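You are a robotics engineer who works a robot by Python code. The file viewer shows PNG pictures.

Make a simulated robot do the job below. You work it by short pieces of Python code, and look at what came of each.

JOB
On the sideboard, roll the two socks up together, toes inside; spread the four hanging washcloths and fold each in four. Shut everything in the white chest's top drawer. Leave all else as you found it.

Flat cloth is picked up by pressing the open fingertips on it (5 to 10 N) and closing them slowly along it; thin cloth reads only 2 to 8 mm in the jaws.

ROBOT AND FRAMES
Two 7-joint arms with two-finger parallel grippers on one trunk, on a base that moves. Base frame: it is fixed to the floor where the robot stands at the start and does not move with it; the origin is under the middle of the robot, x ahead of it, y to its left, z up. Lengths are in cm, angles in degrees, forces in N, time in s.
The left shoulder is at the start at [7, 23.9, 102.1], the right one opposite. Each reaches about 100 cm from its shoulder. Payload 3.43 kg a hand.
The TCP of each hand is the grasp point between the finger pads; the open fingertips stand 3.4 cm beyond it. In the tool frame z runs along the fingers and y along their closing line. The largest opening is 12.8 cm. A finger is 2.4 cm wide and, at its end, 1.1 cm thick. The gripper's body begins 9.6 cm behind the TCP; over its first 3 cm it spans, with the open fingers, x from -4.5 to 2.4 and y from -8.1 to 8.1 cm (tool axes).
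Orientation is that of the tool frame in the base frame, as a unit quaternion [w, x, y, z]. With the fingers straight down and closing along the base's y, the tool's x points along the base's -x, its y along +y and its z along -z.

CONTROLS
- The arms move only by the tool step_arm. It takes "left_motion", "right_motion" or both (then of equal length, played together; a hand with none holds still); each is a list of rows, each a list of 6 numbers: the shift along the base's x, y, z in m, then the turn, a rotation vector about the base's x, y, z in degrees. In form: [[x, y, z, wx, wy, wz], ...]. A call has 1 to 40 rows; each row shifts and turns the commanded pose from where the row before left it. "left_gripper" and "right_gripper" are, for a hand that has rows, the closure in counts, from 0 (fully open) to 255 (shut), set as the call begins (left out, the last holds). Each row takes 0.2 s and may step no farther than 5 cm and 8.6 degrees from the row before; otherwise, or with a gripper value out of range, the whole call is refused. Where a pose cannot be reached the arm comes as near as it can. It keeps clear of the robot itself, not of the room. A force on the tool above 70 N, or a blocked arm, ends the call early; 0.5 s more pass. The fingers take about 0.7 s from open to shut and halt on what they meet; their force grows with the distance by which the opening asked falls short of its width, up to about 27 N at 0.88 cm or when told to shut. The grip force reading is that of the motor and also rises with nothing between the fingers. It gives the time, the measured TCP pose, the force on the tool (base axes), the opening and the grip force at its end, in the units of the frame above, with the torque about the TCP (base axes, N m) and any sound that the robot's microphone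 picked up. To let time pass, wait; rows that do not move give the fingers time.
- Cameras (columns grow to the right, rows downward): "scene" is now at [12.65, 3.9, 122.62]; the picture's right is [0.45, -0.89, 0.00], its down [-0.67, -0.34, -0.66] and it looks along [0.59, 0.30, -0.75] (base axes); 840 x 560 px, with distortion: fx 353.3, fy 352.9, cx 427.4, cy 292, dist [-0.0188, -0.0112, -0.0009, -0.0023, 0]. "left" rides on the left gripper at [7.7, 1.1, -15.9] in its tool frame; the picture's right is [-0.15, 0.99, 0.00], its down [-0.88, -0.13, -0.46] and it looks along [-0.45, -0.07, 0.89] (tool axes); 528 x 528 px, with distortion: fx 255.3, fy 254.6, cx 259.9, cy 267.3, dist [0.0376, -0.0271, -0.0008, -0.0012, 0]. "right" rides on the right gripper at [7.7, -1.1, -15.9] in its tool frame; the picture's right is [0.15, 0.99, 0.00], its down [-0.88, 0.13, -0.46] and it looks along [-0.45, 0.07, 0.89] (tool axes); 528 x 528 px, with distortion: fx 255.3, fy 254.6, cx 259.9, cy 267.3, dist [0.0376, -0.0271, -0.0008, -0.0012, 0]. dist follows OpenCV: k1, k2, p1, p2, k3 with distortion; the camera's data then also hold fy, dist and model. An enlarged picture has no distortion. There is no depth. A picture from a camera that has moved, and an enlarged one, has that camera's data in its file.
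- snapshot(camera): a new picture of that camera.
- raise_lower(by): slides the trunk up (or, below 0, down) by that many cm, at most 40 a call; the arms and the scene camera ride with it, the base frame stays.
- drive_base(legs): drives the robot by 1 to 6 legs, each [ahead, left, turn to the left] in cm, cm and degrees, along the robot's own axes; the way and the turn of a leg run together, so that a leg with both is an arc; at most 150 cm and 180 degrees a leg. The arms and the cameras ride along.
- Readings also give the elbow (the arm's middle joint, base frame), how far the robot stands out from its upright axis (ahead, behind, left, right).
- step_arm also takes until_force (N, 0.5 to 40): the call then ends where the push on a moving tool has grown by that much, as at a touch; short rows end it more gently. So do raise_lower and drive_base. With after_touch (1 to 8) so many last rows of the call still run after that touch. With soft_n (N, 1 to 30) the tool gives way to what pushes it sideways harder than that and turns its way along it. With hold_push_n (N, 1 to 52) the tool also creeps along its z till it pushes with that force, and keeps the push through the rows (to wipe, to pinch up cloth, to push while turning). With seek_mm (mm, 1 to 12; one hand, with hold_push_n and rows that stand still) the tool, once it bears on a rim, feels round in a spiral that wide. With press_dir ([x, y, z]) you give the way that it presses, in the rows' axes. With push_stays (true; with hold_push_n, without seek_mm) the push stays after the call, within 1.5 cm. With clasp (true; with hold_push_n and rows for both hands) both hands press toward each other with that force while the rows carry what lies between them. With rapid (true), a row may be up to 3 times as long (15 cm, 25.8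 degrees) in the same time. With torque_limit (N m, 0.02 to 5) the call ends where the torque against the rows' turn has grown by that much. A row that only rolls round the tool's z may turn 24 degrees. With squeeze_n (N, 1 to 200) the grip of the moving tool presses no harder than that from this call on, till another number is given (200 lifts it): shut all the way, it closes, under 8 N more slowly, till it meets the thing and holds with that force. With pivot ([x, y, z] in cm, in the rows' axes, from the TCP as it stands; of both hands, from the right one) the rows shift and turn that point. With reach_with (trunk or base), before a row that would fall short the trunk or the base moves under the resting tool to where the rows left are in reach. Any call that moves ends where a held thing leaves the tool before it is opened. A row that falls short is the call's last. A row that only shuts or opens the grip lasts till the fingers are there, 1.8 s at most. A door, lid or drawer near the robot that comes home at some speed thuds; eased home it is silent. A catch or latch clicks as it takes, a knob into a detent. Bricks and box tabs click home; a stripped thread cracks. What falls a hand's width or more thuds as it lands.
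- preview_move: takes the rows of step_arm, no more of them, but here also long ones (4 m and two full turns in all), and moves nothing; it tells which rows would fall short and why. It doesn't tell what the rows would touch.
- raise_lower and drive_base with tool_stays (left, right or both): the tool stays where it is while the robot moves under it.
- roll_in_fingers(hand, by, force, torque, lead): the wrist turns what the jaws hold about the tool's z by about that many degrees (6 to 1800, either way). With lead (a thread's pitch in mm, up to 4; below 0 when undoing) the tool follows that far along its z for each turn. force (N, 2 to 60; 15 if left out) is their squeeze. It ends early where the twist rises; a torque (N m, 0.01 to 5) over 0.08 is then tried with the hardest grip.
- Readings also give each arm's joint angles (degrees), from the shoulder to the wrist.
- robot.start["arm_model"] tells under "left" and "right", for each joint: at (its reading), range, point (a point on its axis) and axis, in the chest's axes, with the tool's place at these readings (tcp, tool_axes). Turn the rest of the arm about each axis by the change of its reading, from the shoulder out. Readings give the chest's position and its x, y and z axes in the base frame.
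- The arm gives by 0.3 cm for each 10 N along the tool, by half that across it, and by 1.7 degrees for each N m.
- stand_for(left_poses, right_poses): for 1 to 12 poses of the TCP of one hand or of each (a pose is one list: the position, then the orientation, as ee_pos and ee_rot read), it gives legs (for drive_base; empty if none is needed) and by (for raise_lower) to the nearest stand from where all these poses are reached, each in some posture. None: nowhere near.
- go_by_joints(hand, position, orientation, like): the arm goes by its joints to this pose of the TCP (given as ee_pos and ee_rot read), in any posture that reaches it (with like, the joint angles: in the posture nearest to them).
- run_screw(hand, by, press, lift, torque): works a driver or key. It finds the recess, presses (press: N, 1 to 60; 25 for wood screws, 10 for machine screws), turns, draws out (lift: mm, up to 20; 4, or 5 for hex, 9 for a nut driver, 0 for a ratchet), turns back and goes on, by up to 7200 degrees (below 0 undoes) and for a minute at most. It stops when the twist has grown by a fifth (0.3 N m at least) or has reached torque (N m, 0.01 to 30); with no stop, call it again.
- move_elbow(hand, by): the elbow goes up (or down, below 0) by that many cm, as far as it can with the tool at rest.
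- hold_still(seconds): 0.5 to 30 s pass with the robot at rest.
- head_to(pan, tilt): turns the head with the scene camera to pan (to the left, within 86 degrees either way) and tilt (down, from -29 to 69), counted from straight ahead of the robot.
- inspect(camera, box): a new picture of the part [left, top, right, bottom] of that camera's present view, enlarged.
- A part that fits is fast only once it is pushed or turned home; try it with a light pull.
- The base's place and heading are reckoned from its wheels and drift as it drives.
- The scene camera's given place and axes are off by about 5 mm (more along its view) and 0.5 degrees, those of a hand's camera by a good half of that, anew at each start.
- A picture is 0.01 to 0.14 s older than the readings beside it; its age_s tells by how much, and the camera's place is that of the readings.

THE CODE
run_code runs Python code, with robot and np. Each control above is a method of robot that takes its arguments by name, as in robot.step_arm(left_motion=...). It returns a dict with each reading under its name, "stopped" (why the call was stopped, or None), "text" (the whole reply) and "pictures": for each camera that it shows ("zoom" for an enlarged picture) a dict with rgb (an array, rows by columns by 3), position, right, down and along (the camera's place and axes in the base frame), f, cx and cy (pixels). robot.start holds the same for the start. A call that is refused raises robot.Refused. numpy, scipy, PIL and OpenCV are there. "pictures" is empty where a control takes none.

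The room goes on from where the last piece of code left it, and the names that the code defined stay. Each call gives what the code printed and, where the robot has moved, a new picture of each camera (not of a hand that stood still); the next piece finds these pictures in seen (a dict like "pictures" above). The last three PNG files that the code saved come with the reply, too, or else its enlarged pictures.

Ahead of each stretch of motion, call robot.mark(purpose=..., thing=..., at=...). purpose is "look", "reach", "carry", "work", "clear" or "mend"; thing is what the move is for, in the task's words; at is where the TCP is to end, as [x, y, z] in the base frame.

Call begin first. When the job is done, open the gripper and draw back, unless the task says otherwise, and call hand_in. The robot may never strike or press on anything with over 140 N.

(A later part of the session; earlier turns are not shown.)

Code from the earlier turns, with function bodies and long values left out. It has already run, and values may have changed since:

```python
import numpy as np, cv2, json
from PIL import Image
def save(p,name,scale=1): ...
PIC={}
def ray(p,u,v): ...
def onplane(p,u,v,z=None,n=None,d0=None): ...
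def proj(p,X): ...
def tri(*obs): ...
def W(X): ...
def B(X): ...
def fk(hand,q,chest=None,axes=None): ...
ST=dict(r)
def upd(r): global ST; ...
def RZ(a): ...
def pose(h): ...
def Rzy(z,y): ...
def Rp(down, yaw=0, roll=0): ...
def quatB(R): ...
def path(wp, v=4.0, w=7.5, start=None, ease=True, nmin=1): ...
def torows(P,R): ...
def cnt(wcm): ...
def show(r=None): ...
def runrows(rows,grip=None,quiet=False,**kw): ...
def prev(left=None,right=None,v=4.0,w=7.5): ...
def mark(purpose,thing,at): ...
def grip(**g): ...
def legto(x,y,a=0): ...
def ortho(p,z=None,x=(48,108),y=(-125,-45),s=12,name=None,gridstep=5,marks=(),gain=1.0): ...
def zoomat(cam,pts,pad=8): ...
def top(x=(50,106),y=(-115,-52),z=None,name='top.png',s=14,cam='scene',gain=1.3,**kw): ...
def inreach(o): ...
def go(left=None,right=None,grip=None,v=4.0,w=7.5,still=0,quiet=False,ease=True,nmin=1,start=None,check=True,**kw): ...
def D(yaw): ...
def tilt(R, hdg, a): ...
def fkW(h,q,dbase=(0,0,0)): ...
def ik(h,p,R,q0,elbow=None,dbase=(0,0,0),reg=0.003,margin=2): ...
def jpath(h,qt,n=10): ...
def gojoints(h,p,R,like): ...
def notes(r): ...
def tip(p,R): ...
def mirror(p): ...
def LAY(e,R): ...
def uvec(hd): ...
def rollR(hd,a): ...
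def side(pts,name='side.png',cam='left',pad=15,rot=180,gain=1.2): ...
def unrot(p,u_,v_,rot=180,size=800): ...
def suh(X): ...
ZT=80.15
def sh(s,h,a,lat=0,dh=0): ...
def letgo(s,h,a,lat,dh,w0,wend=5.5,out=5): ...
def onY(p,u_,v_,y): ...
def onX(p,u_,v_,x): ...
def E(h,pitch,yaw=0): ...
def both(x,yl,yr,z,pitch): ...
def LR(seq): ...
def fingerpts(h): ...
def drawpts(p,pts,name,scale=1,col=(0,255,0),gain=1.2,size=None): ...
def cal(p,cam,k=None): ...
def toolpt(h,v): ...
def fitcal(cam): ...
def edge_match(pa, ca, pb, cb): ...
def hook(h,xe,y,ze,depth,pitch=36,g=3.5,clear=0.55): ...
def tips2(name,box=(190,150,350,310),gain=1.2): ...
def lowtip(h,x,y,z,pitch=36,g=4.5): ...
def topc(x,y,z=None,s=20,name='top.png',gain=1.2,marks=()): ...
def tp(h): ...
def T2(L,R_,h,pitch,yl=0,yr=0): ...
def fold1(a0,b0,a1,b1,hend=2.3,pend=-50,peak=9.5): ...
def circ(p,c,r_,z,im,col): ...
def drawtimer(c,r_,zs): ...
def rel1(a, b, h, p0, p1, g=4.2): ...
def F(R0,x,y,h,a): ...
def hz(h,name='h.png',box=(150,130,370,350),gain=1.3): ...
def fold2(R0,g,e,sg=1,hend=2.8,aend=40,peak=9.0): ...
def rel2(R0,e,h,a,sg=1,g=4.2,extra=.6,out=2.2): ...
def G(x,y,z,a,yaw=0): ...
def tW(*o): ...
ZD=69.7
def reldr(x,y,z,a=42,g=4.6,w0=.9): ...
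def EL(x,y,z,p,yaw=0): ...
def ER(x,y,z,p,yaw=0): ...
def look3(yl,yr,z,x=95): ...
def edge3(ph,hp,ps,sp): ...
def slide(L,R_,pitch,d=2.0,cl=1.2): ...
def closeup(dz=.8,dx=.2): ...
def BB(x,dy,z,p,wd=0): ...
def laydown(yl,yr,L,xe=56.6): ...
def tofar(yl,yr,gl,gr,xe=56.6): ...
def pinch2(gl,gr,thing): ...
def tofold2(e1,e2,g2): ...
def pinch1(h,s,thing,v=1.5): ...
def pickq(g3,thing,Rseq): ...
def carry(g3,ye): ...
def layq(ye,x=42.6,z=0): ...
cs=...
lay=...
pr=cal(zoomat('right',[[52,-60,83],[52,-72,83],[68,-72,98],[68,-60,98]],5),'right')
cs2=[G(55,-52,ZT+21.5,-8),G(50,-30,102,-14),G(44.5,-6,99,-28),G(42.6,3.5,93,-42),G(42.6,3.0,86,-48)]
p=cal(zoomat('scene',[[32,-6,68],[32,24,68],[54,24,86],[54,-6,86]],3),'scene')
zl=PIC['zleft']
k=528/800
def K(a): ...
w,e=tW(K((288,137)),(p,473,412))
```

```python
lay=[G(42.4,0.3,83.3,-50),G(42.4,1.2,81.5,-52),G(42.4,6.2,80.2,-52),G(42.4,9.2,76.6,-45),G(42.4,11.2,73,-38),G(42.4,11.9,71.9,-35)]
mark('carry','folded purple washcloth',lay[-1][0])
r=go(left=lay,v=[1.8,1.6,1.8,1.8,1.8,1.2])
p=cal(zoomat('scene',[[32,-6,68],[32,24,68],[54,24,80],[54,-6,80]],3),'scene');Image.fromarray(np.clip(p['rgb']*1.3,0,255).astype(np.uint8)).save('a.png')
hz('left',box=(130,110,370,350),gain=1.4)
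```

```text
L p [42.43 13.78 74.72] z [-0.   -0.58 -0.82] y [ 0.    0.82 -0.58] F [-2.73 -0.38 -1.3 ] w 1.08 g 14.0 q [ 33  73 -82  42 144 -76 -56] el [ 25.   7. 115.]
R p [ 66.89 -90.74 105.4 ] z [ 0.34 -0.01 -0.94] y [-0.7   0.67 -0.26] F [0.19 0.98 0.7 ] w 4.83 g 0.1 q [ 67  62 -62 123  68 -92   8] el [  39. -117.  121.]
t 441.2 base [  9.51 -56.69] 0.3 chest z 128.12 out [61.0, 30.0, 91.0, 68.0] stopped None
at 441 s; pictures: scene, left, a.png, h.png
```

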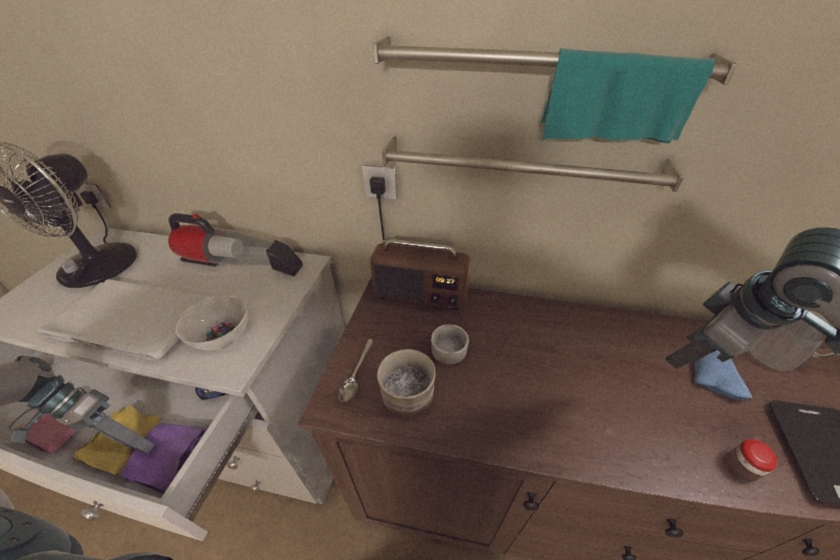

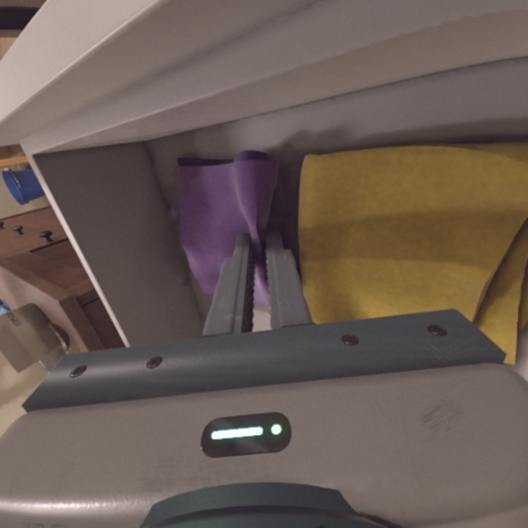

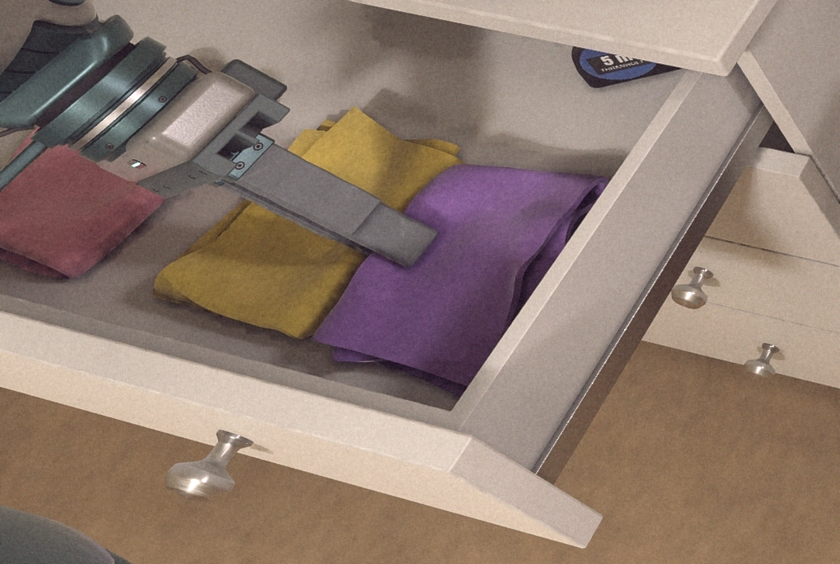

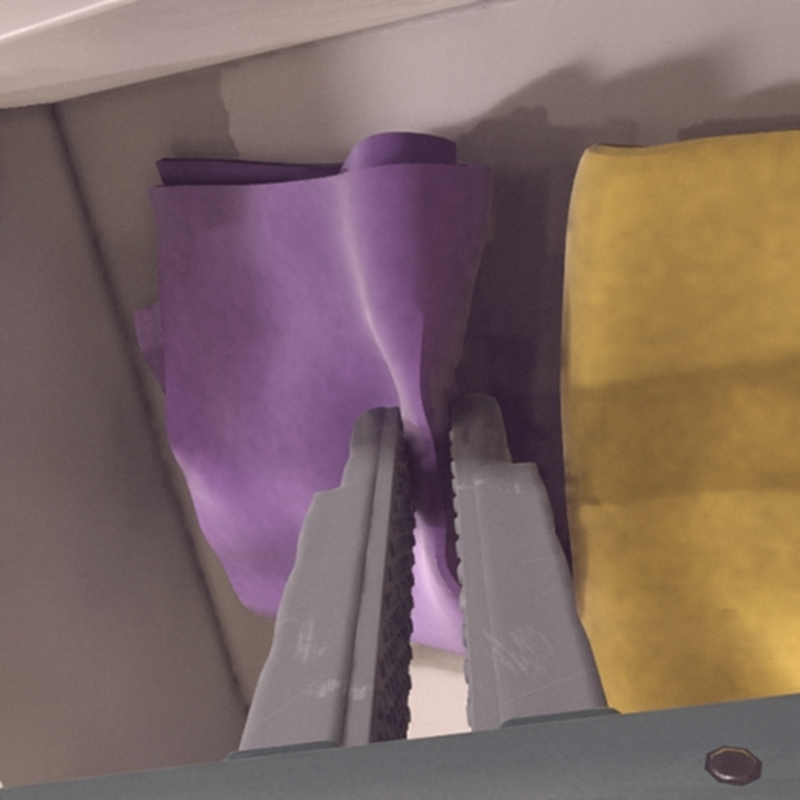

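```python
s1=[G(42.4,11.9-1.2,71.9+1.1,-35)]
s2=[G(42.4,12.8,75.6,-33),G(42.6,13.5,81,-26),G(43.5,10,90,-12)]
mark('clear','folded purple washcloth',s2[-1][0])
r=go(left=s1,grip={'left':4.6},nmin=2,still=1,quiet=True)
r=go(left=s2,v=[1.8,3,4])
p=cal(zoomat('scene',[[32,-6,68],[32,52,68],[54,52,72],[54,-6,72]],3),'scene');Image.fromarray(np.clip(p['rgb']*1.3,0,255).astype(np.uint8)).save('a.png');PIC['dr4']=p
p=cal(zoomat('left',[[33,-4,70],[33,20,70],[53,20,70],[53,-4,70]],3),'left');Image.fromarray(np.clip(p['rgb']*1.3,0,255).astype(np.uint8)).resize((900,900)).save('b.png');PIC['dl4']=p
S={k:cal(robot.snapshot(camera=k)['pictures'][k],k) for k in ('left',)};PIC['dl4f']=S['left']
raw=ortho(S['left'],ZD+1,(30,56),(-6,54),18,'top.png',gain=1.3)
```

```text
L p [43.55 10.82 93.34] z [-0.   -0.21 -0.98] y [-0.    0.98 -0.21] F [-2.04  0.51 -1.3 ] w 4.58 g 0.1 q [ 45 100 -73  95 109 -64 -11] el [ 14.  10. 132.]
R p [ 66.89 -90.72 105.41] z [ 0.34 -0.01 -0.94] y [-0.7   0.67 -0.26] F [-0.06  0.73  0.7 ] w 4.83 g 0.1 q [ 67  62 -62 123  68 -92   8] el [  39. -117.  121.]
t 444.3 base [  9.51 -56.69] 0.3 chest z 128.05 out [61.0, 30.0, 78.0, 68.0] stopped None
at 444 s; pictures: scene, left, a.png, b.png, top.png
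```

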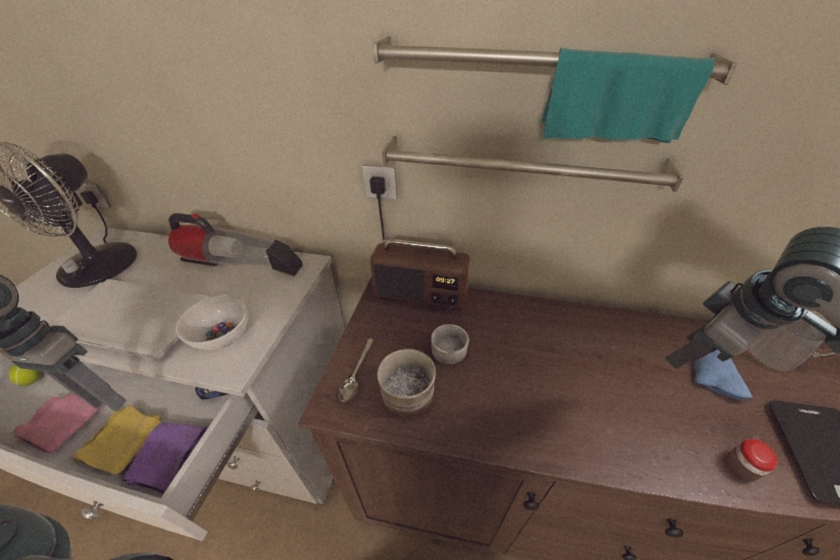

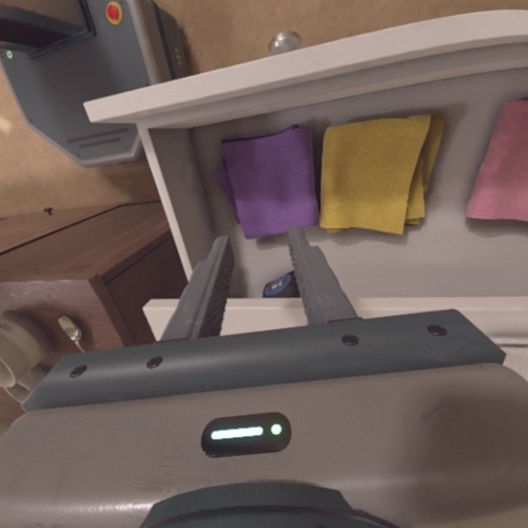

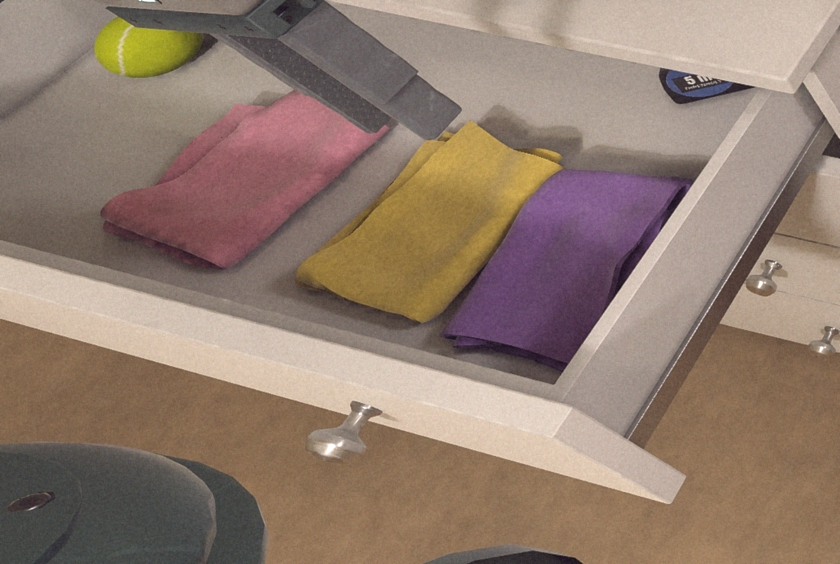

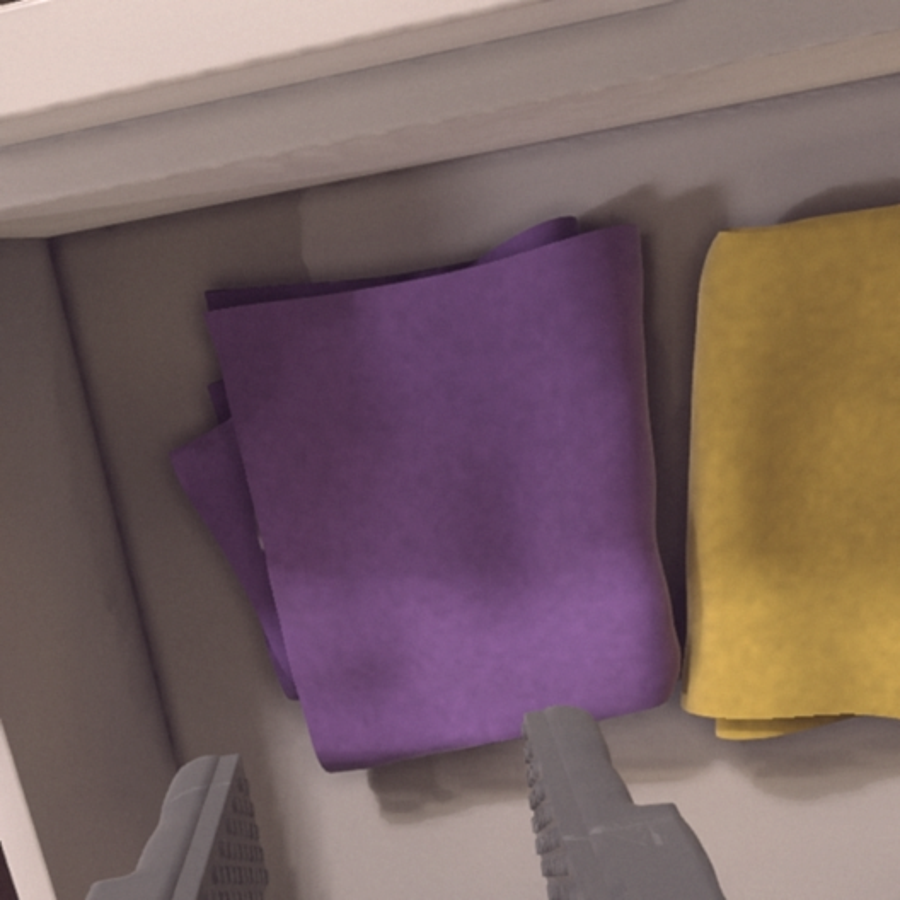

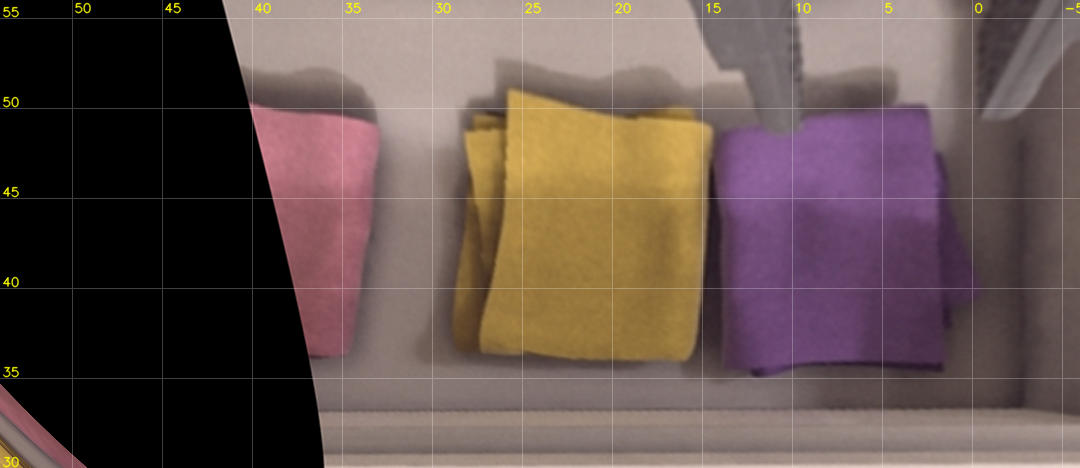

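```python
Lseq=[EL(54,-4,103,-62,62),EL(73,-30,113,-20,22),EL(83,-55,122,14,4),EL(89.5,-64.9,125.6,33)]
Rseq=[ER(73,-89.5,108,-48,-16),ER(80,-87,116,-12,-3),ER(85,-85.5,123,17),ER(89.5,-84.6,127,33)]
r=prev(left=Lseq,right=Rseq,v=4.7,w=8.3);assert 'every row' in r['text']
for h,sq in(('left',Lseq),('right',Rseq)):
    q=np.array(ST[h+'_joint angles'])
    for p,R in sq:
        q,e,el=ik(h,p,R,q);print(h,q,e,el)
mark('reach','teal washcloth',Lseq[-1][0])
r=go(left=Lseq,right=Rseq,v=[4.7,4.7,4.5,3],w=8.3,grip={'left':4.5,'right':4.5})
look3(-65,-85,127.5)
```

```text
23 rows: every row is in reach
left [  62.8   82.3  -63.   135.    61.3 -102.9   19.8] 0.0 [ 25.   9. 126.]
left [  90.3   42.7 -102.6  138.8   16.8 -113.    18.9] 0.01 [ 50.  -6. 128.]
left [  93.3   13.  -114.8  112.5  -14.3 -107.9   20.6] 0.0 [ 59. -26. 129.]
left [  91.1   -1.  -120.1   82.7  -27.3  -99.4   29.5] 0.0 [ 59. -36. 127.]
right [ 74.   56.9 -69.9 130.3  45.3 -96.6  -8.6] 0.0 [  42. -115.  122.]
right [ 66.6  60.  -73.4 132.7   2.8 -75.4  -8.5] 0.0 [  40. -116.  119.]
right [ 60.5  55.1 -73.8 120.2 -36.8 -63.9   7.3] 0.0 [  41. -114.  115.]
right [ 61.4  47.6 -74.1 104.3 -58.6 -61.5  21.9] 0.0 [  45. -110.  114.]
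L p [ 86.66 -64.9  123.7 ] z [ 0.84 -0.01  0.54] y [-0.54 -0.    0.84] F [ 1.37 -0.78 -1.  ] w 4.58 g 0.0 q [  89    1 -117   84  -31  -98   26] el [ 59. -35. 126.]
R p [ 86.64 -84.8  125.06] z [0.84 0.   0.54] y [ 0.54  0.   -0.84] F [-0.51  0.51  2.5 ] w 4.51 g 0.0 q [ 57  48 -68 106 -59 -58  19] el [  44. -110.  112.]
t 450.6 base [  9.51 -56.69] 0.3 chest z 128.13 out [82.0, 30.0, 31.0, 62.0] stopped None
at 451 s; pictures: scene, right, left, h.png, a.png
```

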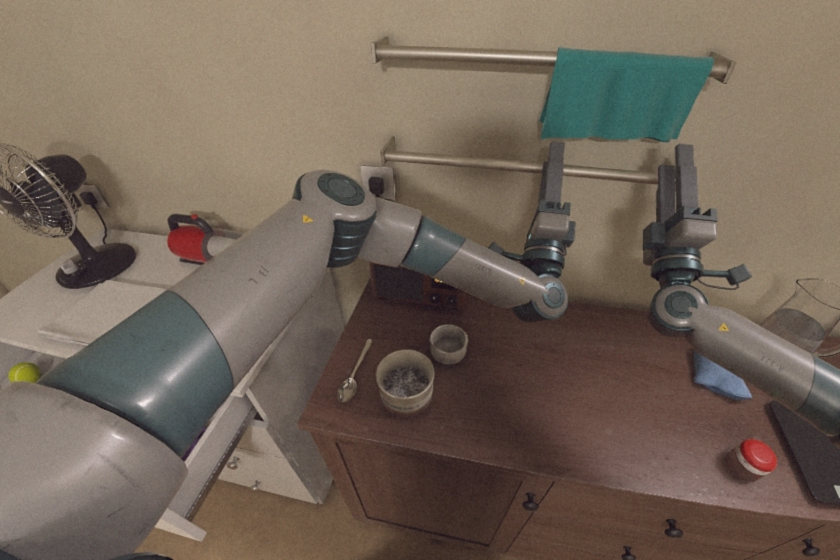

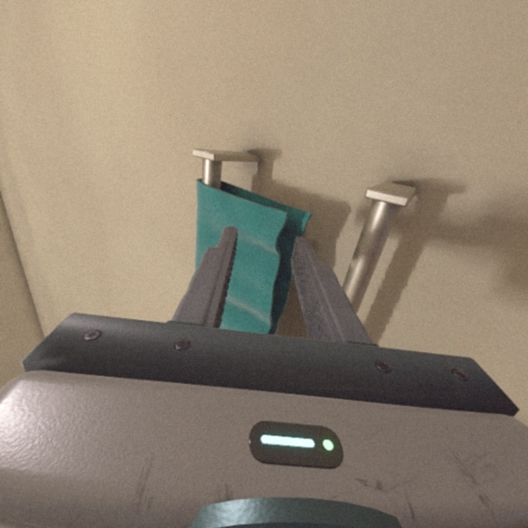

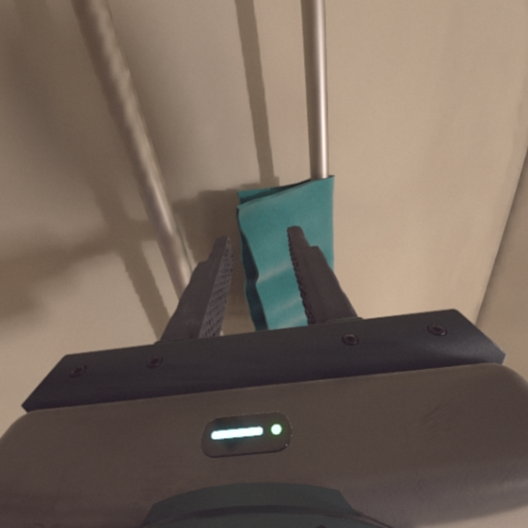

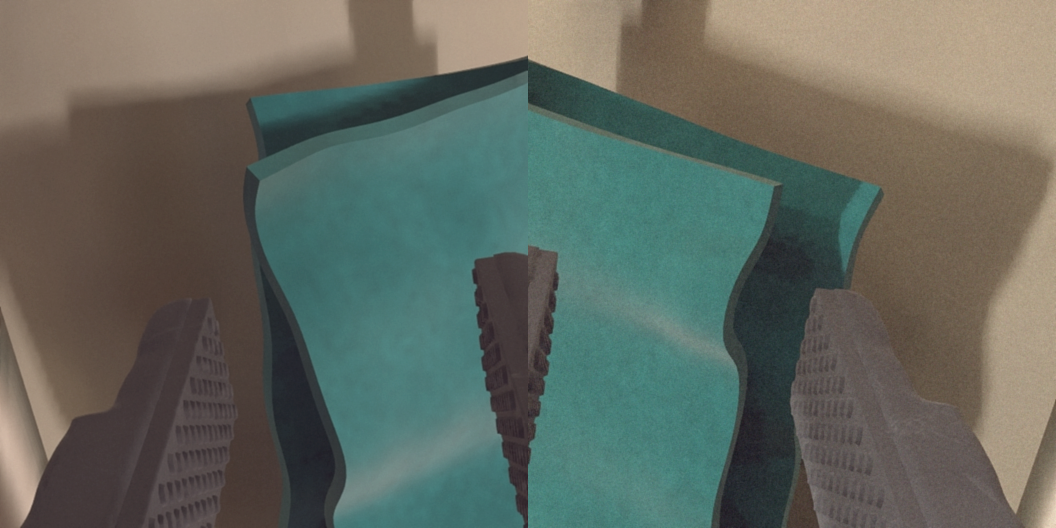

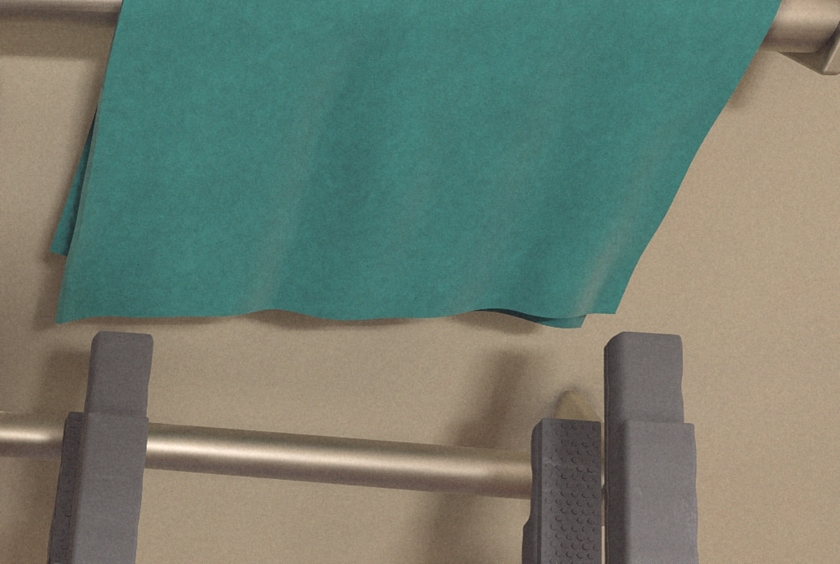

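```python
zl,zr,zs=PIC['zleft'],PIC['zright'],PIC['zs']
print('L',tW((zl,259,180),(zs,58,323)),'back',tW((zl,253,100),(zs,50,250)),'R',tW((zr,774-528,187),(zs,615,314)),'back R',tW((zr,877-528,186),(zs,581,327)))
sL=[(58,323),(85,318),(130,317),(190,317),(235,316),(272,309)]
sR=[(615,314),(590,313),(560,318),(530,316),(495,309),(460,313),(420,318)]
edge3(zl,[(259,180),(256,215),(265,255),(290,310),(315,370)],zs,sL)
edge3(zr,[(246,187),(238,225),(215,265),(198,310),(200,350),(210,380)],zs,sR)
```

```text
L (array([ 93.9, -62.8, 126.5]), [0.1, 0.1]) back (array([ 97.7, -62. , 128.6]), [0.05, 0.05]) R (array([ 95. , -86.3, 128.1]), [0.05, 0.05]) back R (array([ 97.6, -86.3, 126.7]), [0.01, 0.01])
[ 93.99 -62.9  126.53] 0.01
[ 94.52 -63.75 126.56] 0.0
[ 94.63 -64.7  126.65] 0.0
[ 94.35 -65.99 126.86] 0.0
[ 94.04 -67.42 127.05] 0.01
[ 95.09 -86.27 128.12] 0.01
[ 95.05 -85.4  128.11] 0.0
[ 94.4  -84.58 128.17] 0.0
[ 93.95 -83.61 128.16] 0.0
[ 94.27 -82.56 128.08] 0.0
[ 95.   -81.59 128.02] 0.0
at 451 s; pictures: none, as the robot has not moved
```

```python
eL,eR=(94.5,-64.7,126.55),(94.65,-84.6,128.0)
seq=slide(eL,eR,33,d=2.0,cl=1.25)
mark('reach','teal washcloth',seq[-1][0][0])
r=go(**LR(seq),v=[2,1.3])
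tips2('t.png')
```

```text
L p [ 92.33 -64.71 126.65] z [ 0.84 -0.    0.55] y [-0.55  0.    0.84] F [ 1.61 -0.62 -1.2 ] w 4.58 g 0.1 q [  90   -1 -115   73  -30  -89   30] el [ 59. -36. 127.]
R p [ 92.57 -84.59 128.14] z [0.84 0.   0.55] y [ 0.55  0.   -0.84] F [-0.55 -0.2   2.6 ] w 4.51 g 0.0 q [ 62  42 -66  95 -60 -52  22] el [  47. -107.  114.]
t 453.2 base [  9.51 -56.69] 0.3 chest z 128.78 out [87.0, 30.0, 31.0, 59.0] stopped None
at 453 s; pictures: scene, right, left, t.png
```

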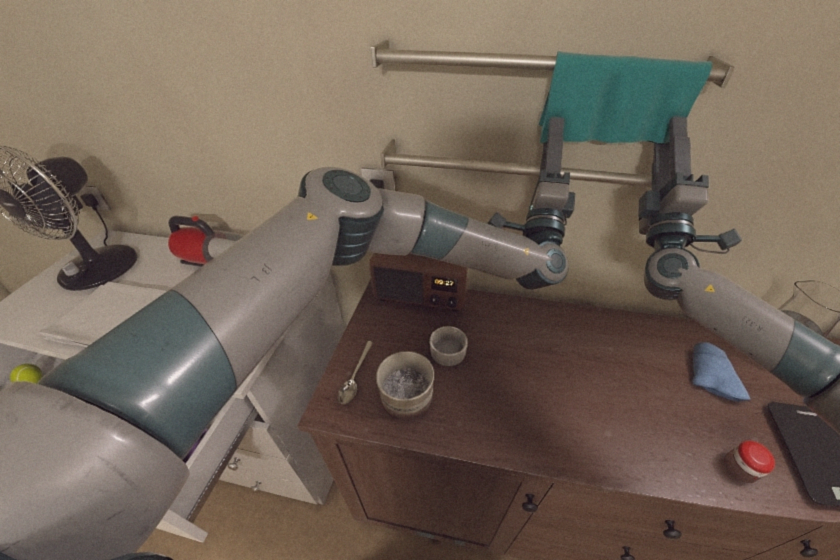

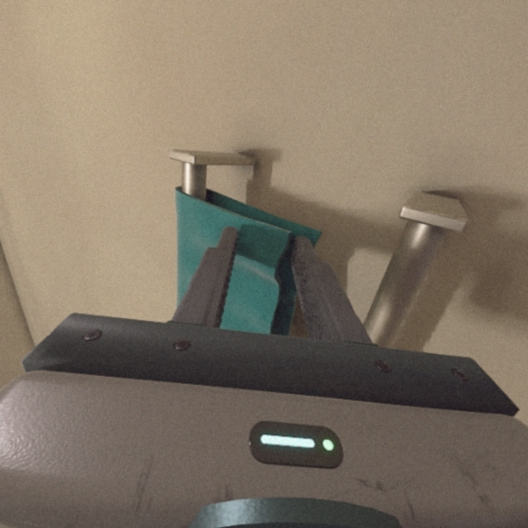

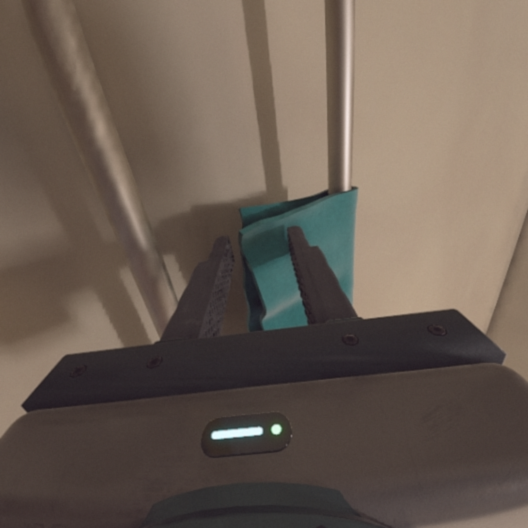

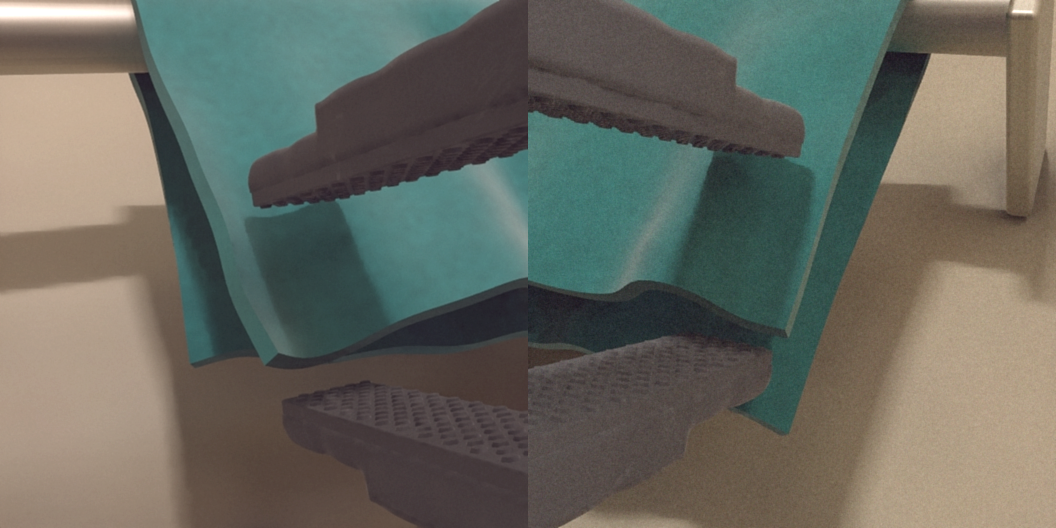

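```python
mark('reach','teal washcloth',pose('left')[0]+[.2,0,.8])
r=closeup()
tips2('t.png')
yl0,yr0=tp('left')[1],tp('right')[1]
seq=[BB(88,0,130,29,.2),BB(79,1,129.5,27,.5),BB(71,3,127.3,29,.9),BB(74,5,119,14,1.2),BB(79.5,5.4,111,-12,1.4)]
prev(**LR(seq));print(yl0,yr0)
```

```text
L p [ 92.5  -64.75 127.5 ] z [ 0.84 -0.    0.54] y [-0.54 -0.    0.84] F [ 1.75 -0.45 -1.3 ] w 0.28 g 26.9 q [  90    0 -114   74  -30  -88   29] el [ 59. -36. 128.]
R p [ 92.74 -84.59 129.05] z [0.84 0.   0.54] y [ 0.54  0.01 -0.84] F [-0.3   0.57  1.9 ] w 0.28 g 27.3 q [ 62  42 -66  95 -58 -52  21] el [  47. -107.  114.]
t 455.2 base [  9.51 -56.69] 0.3 chest z 128.78 out [86.0, 30.0, 31.0, 59.0] stopped None
13 rows: every row is in reach
-64.75561294964412 -84.59038598230407
at 455 s; pictures: scene, right, left, t.png
```

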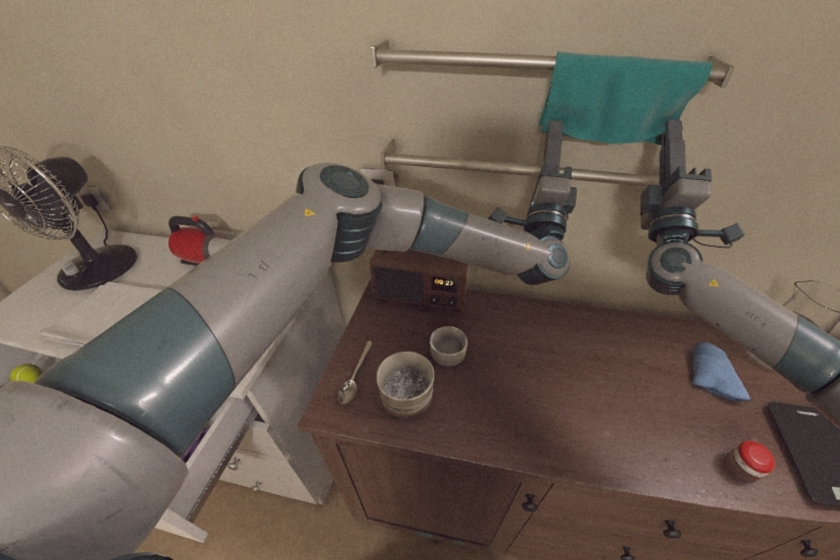

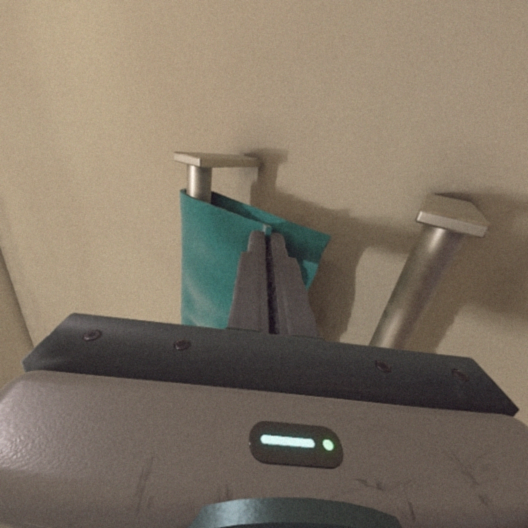

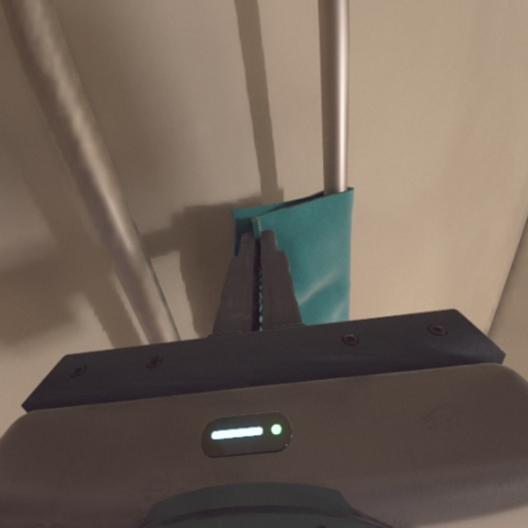

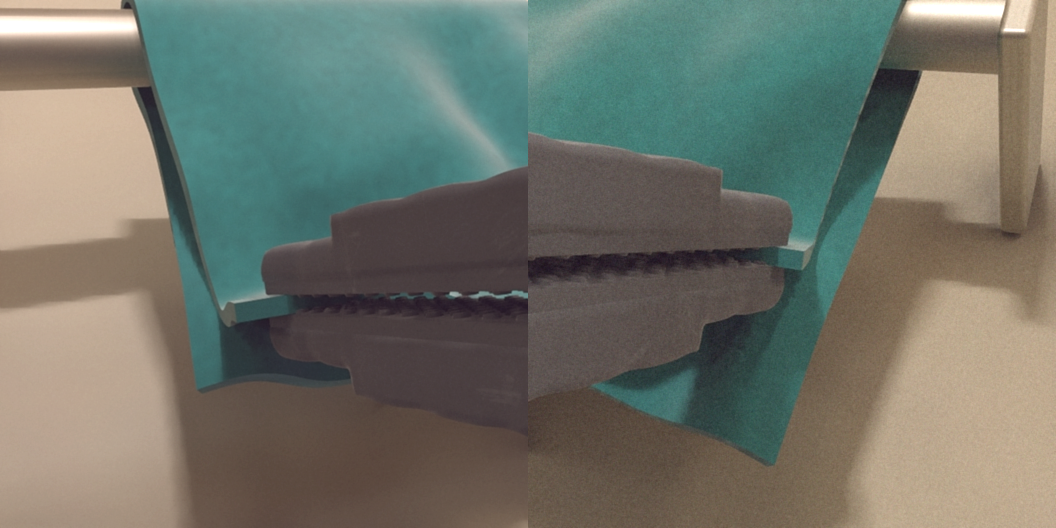

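```python
mark('carry','teal washcloth',seq[-1][0][0])
r=go(**LR(seq),v=[2.6,2.8,2.8,3.2,2.8])
p=zoomat('scene',[[78,-54,114],[78,-86,114],[78,-54,84],[78,-86,84]]);Image.fromarray(p['rgb']).save('a.png');PIC['zs']=cal(p,'scene')
```

```text
L p [ 76.27 -58.67 111.7 ] z [ 0.98  0.   -0.2 ] y [ 0.2  -0.    0.98] F [ 0.1  -2.06 -2.6 ] w 0.32 g 16.8 q [ 58  13 -75 118 -16 -99 -19] el [ 53. -26. 106.]
R p [ 76.19 -79.89 111.63] z [ 0.98 -0.   -0.21] y [-0.21 -0.   -0.98] F [-0.63  1.45  2.2 ] w 0.32 g 16.8 q [ 56  50 -70 133  -7 -80 -12] el [  42. -112.  113.]
t 459.8 base [  9.51 -56.69] 0.3 chest z 128.15 out [70.0, 30.0, 38.0, 63.0] stopped None
at 460 s; pictures: scene, right, left, a.png
```

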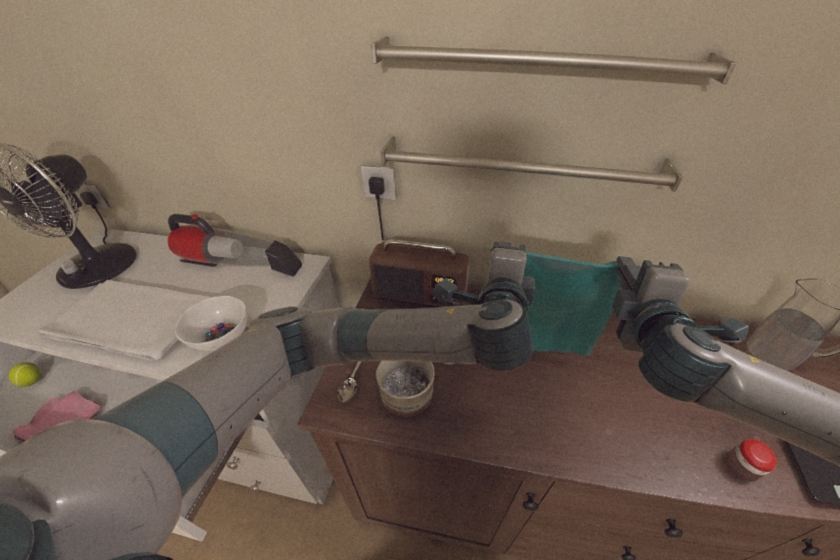

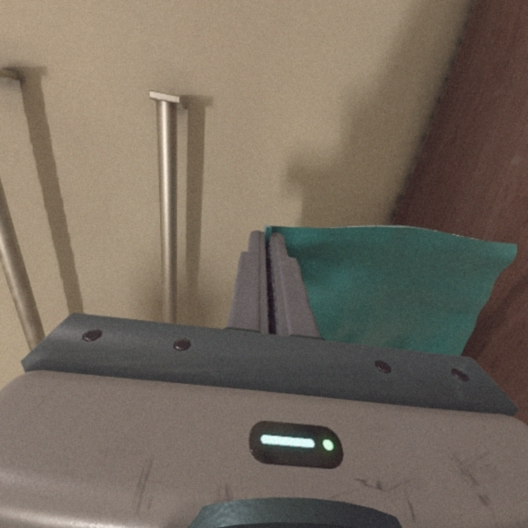

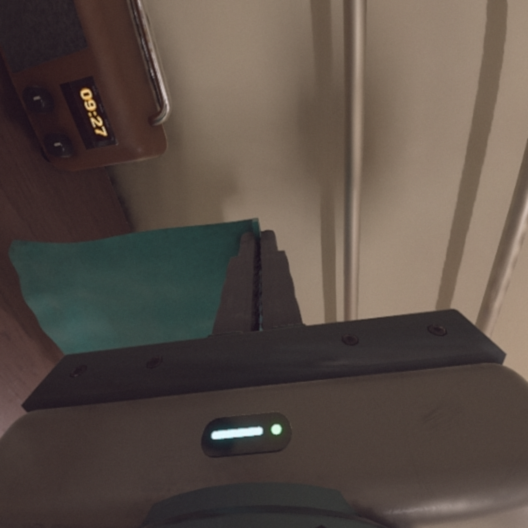

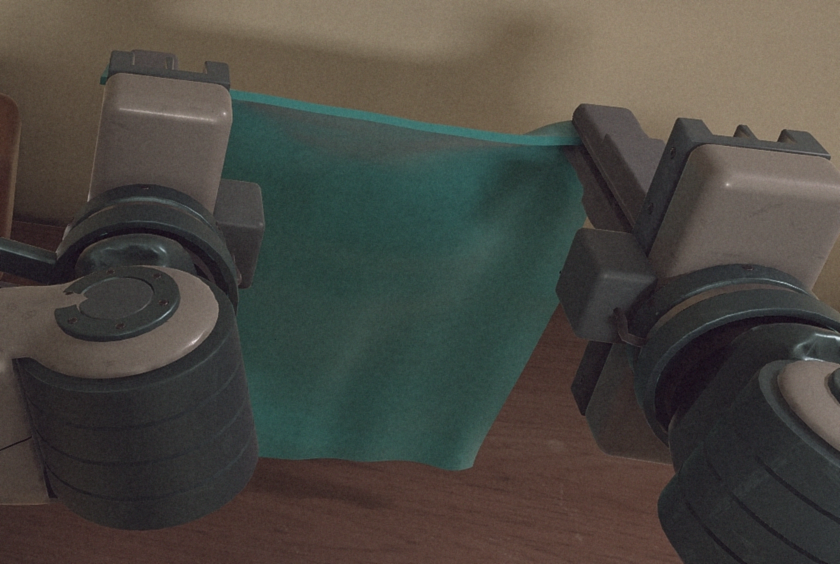

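```python
yl,yr=-59.2,-80.4
seq=laydown(yl,yr,26.0,xe=56.9)
mark('work','spread teal washcloth',seq[-1][0][0])
r=go(**LR(seq),v=[2.2,1.5,2.6,1.5])
raw=topc((50,86),(-87,-51))
p=cal(zoomat('scene',[[32,-6,68],[32,52,68],[54,52,72],[54,-6,72]],3),'scene');Image.fromarray(np.clip(p['rgb']*1.3,0,255).astype(np.uint8)).save('a.png');PIC['dr5']=p
p=cal(zoomat('scene',[[44,34,69],[44,50,69],[53,50,73],[53,34,73]],3),'scene');Image.fromarray(np.clip(p['rgb']*1.3,0,255).astype(np.uint8)).save('b.png');PIC['dr6']=p
```

```text
L p [ 54.88 -59.19  84.86] z [ 0.57 -0.   -0.82] y [0.82 0.   0.57] F [-1.17 -2.83 -3.8 ] w 0.32 g 17.0 q [  34   12  -78  123    2 -111  -11] el [ 41. -27.  93.]
R p [ 54.92 -80.4   84.88] z [ 0.57  0.01 -0.82] y [-0.82 -0.   -0.57] F [0.02 1.63 1.4 ] w 0.32 g 16.8 q [ 39  54 -82 139  10 -86  -6] el [  35. -114.  107.]
t 465.1 base [  9.51 -56.69] 0.3 chest z 128.1 out [48.0, 30.0, 37.0, 64.0] stopped None
at 465 s; pictures: scene, right, left, top.png, a.png, b.png
```

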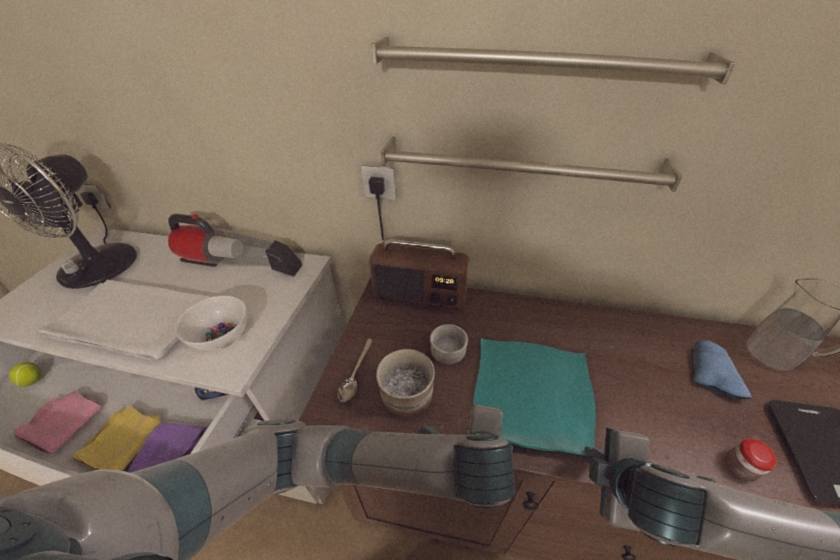

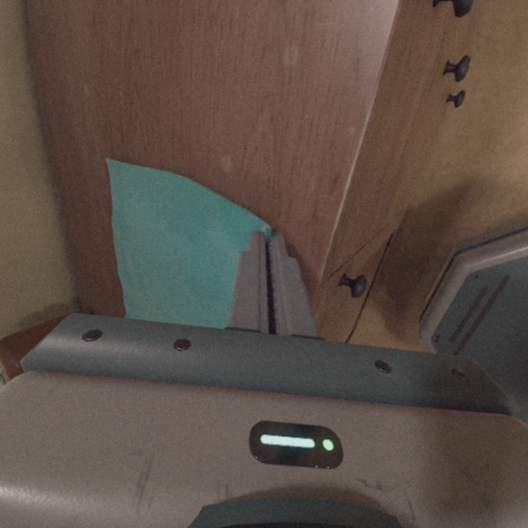

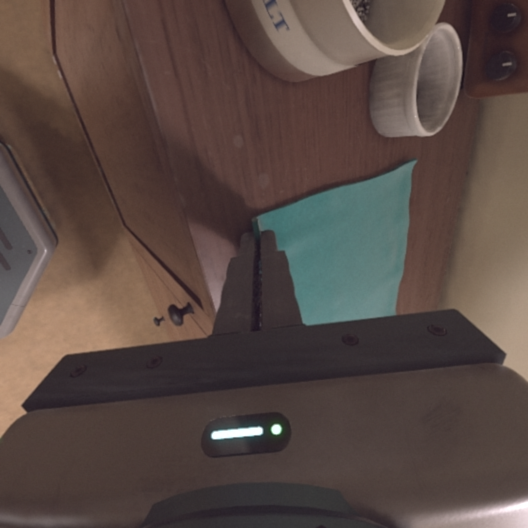

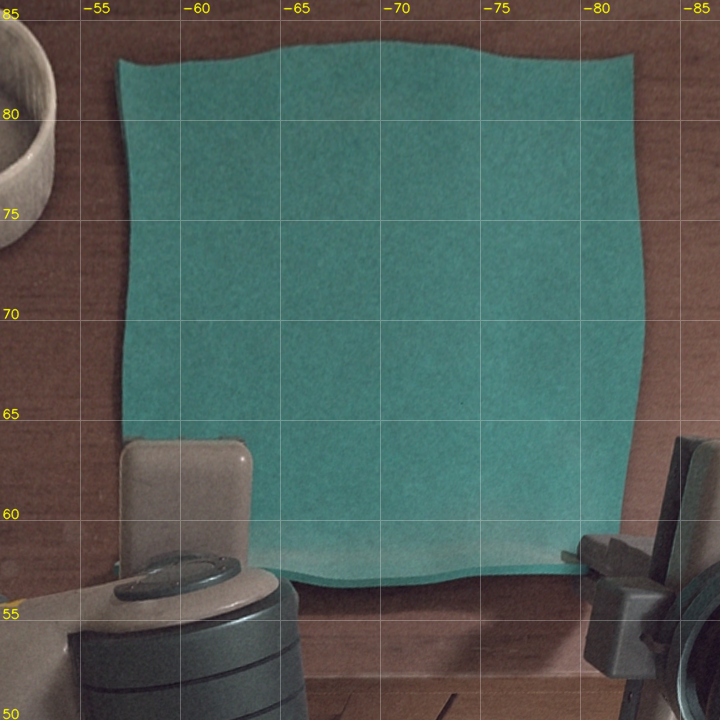

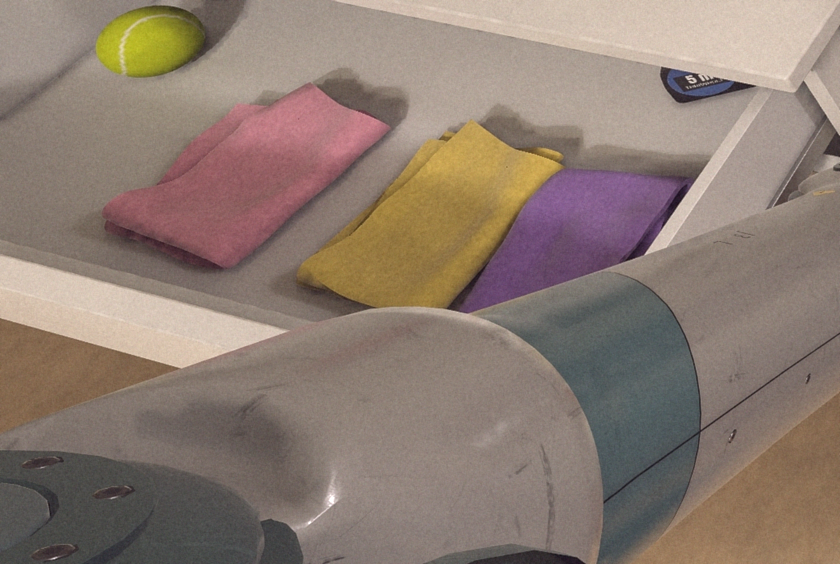

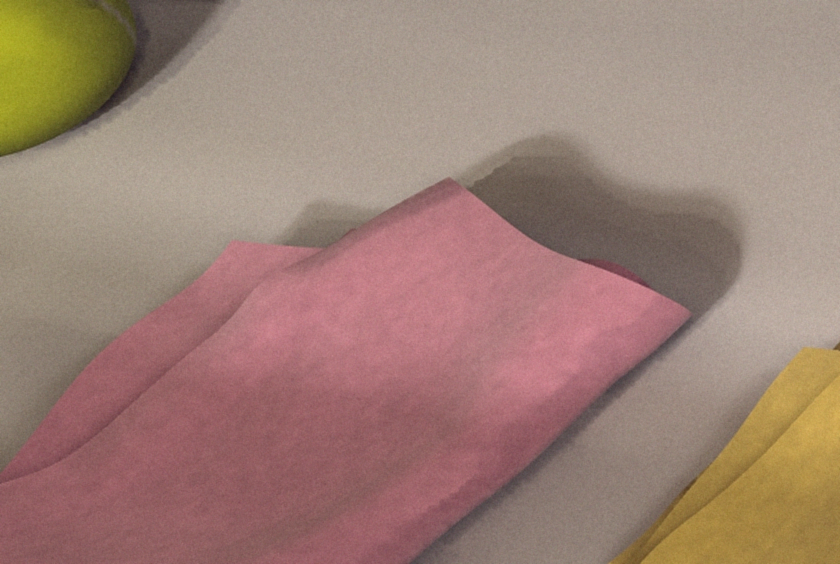

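```python
gl,gr=(81.7,-59.1),(81.9,-80.7)
s1,s2=tofar(yl,yr,gl,gr,xe=56.9)
r=prev(**LR(s1+s2));assert 'every row' in r['text']
mark('clear','teal washcloth',s1[-1][0][0])
r=go(**LR(s1),grip={'left':4.2,'right':4.2},nmin=2,still=1,quiet=True)
mark('reach','teal washcloth',s2[-1][0][0])
r=go(**LR(s2),v=[3,4,4,2])
raw=topc((50,86),(-87,-51))
tips2('t.png',box=(170,150,350,330))
```

```text
10 rows: every row is in reach
L p [ 81.72 -59.17  85.5 ] z [-0.  0. -1.] y [ 1.  0. -0.] F [-2.7  -3.34 -4.5 ] w 4.2 g 0.0 q [ 68  -1 -75  50  63 -87 -42] el [ 57. -36. 113.]
R p [ 81.87 -80.71  85.48] z [ 0.01 -0.   -1.  ] y [-1.   -0.   -0.01] F [0.02 1.63 0.8 ] w 4.2 g 0.0 q [ 65  29 -72  69  67 -87 -53] el [ 53. -99. 112.]
t 469.5 base [  9.51 -56.69] 0.3 chest z 128.07 out [78.0, 30.0, 30.0, 50.0] stopped None
at 470 s; pictures: scene, right, left, top.png, t.png
```

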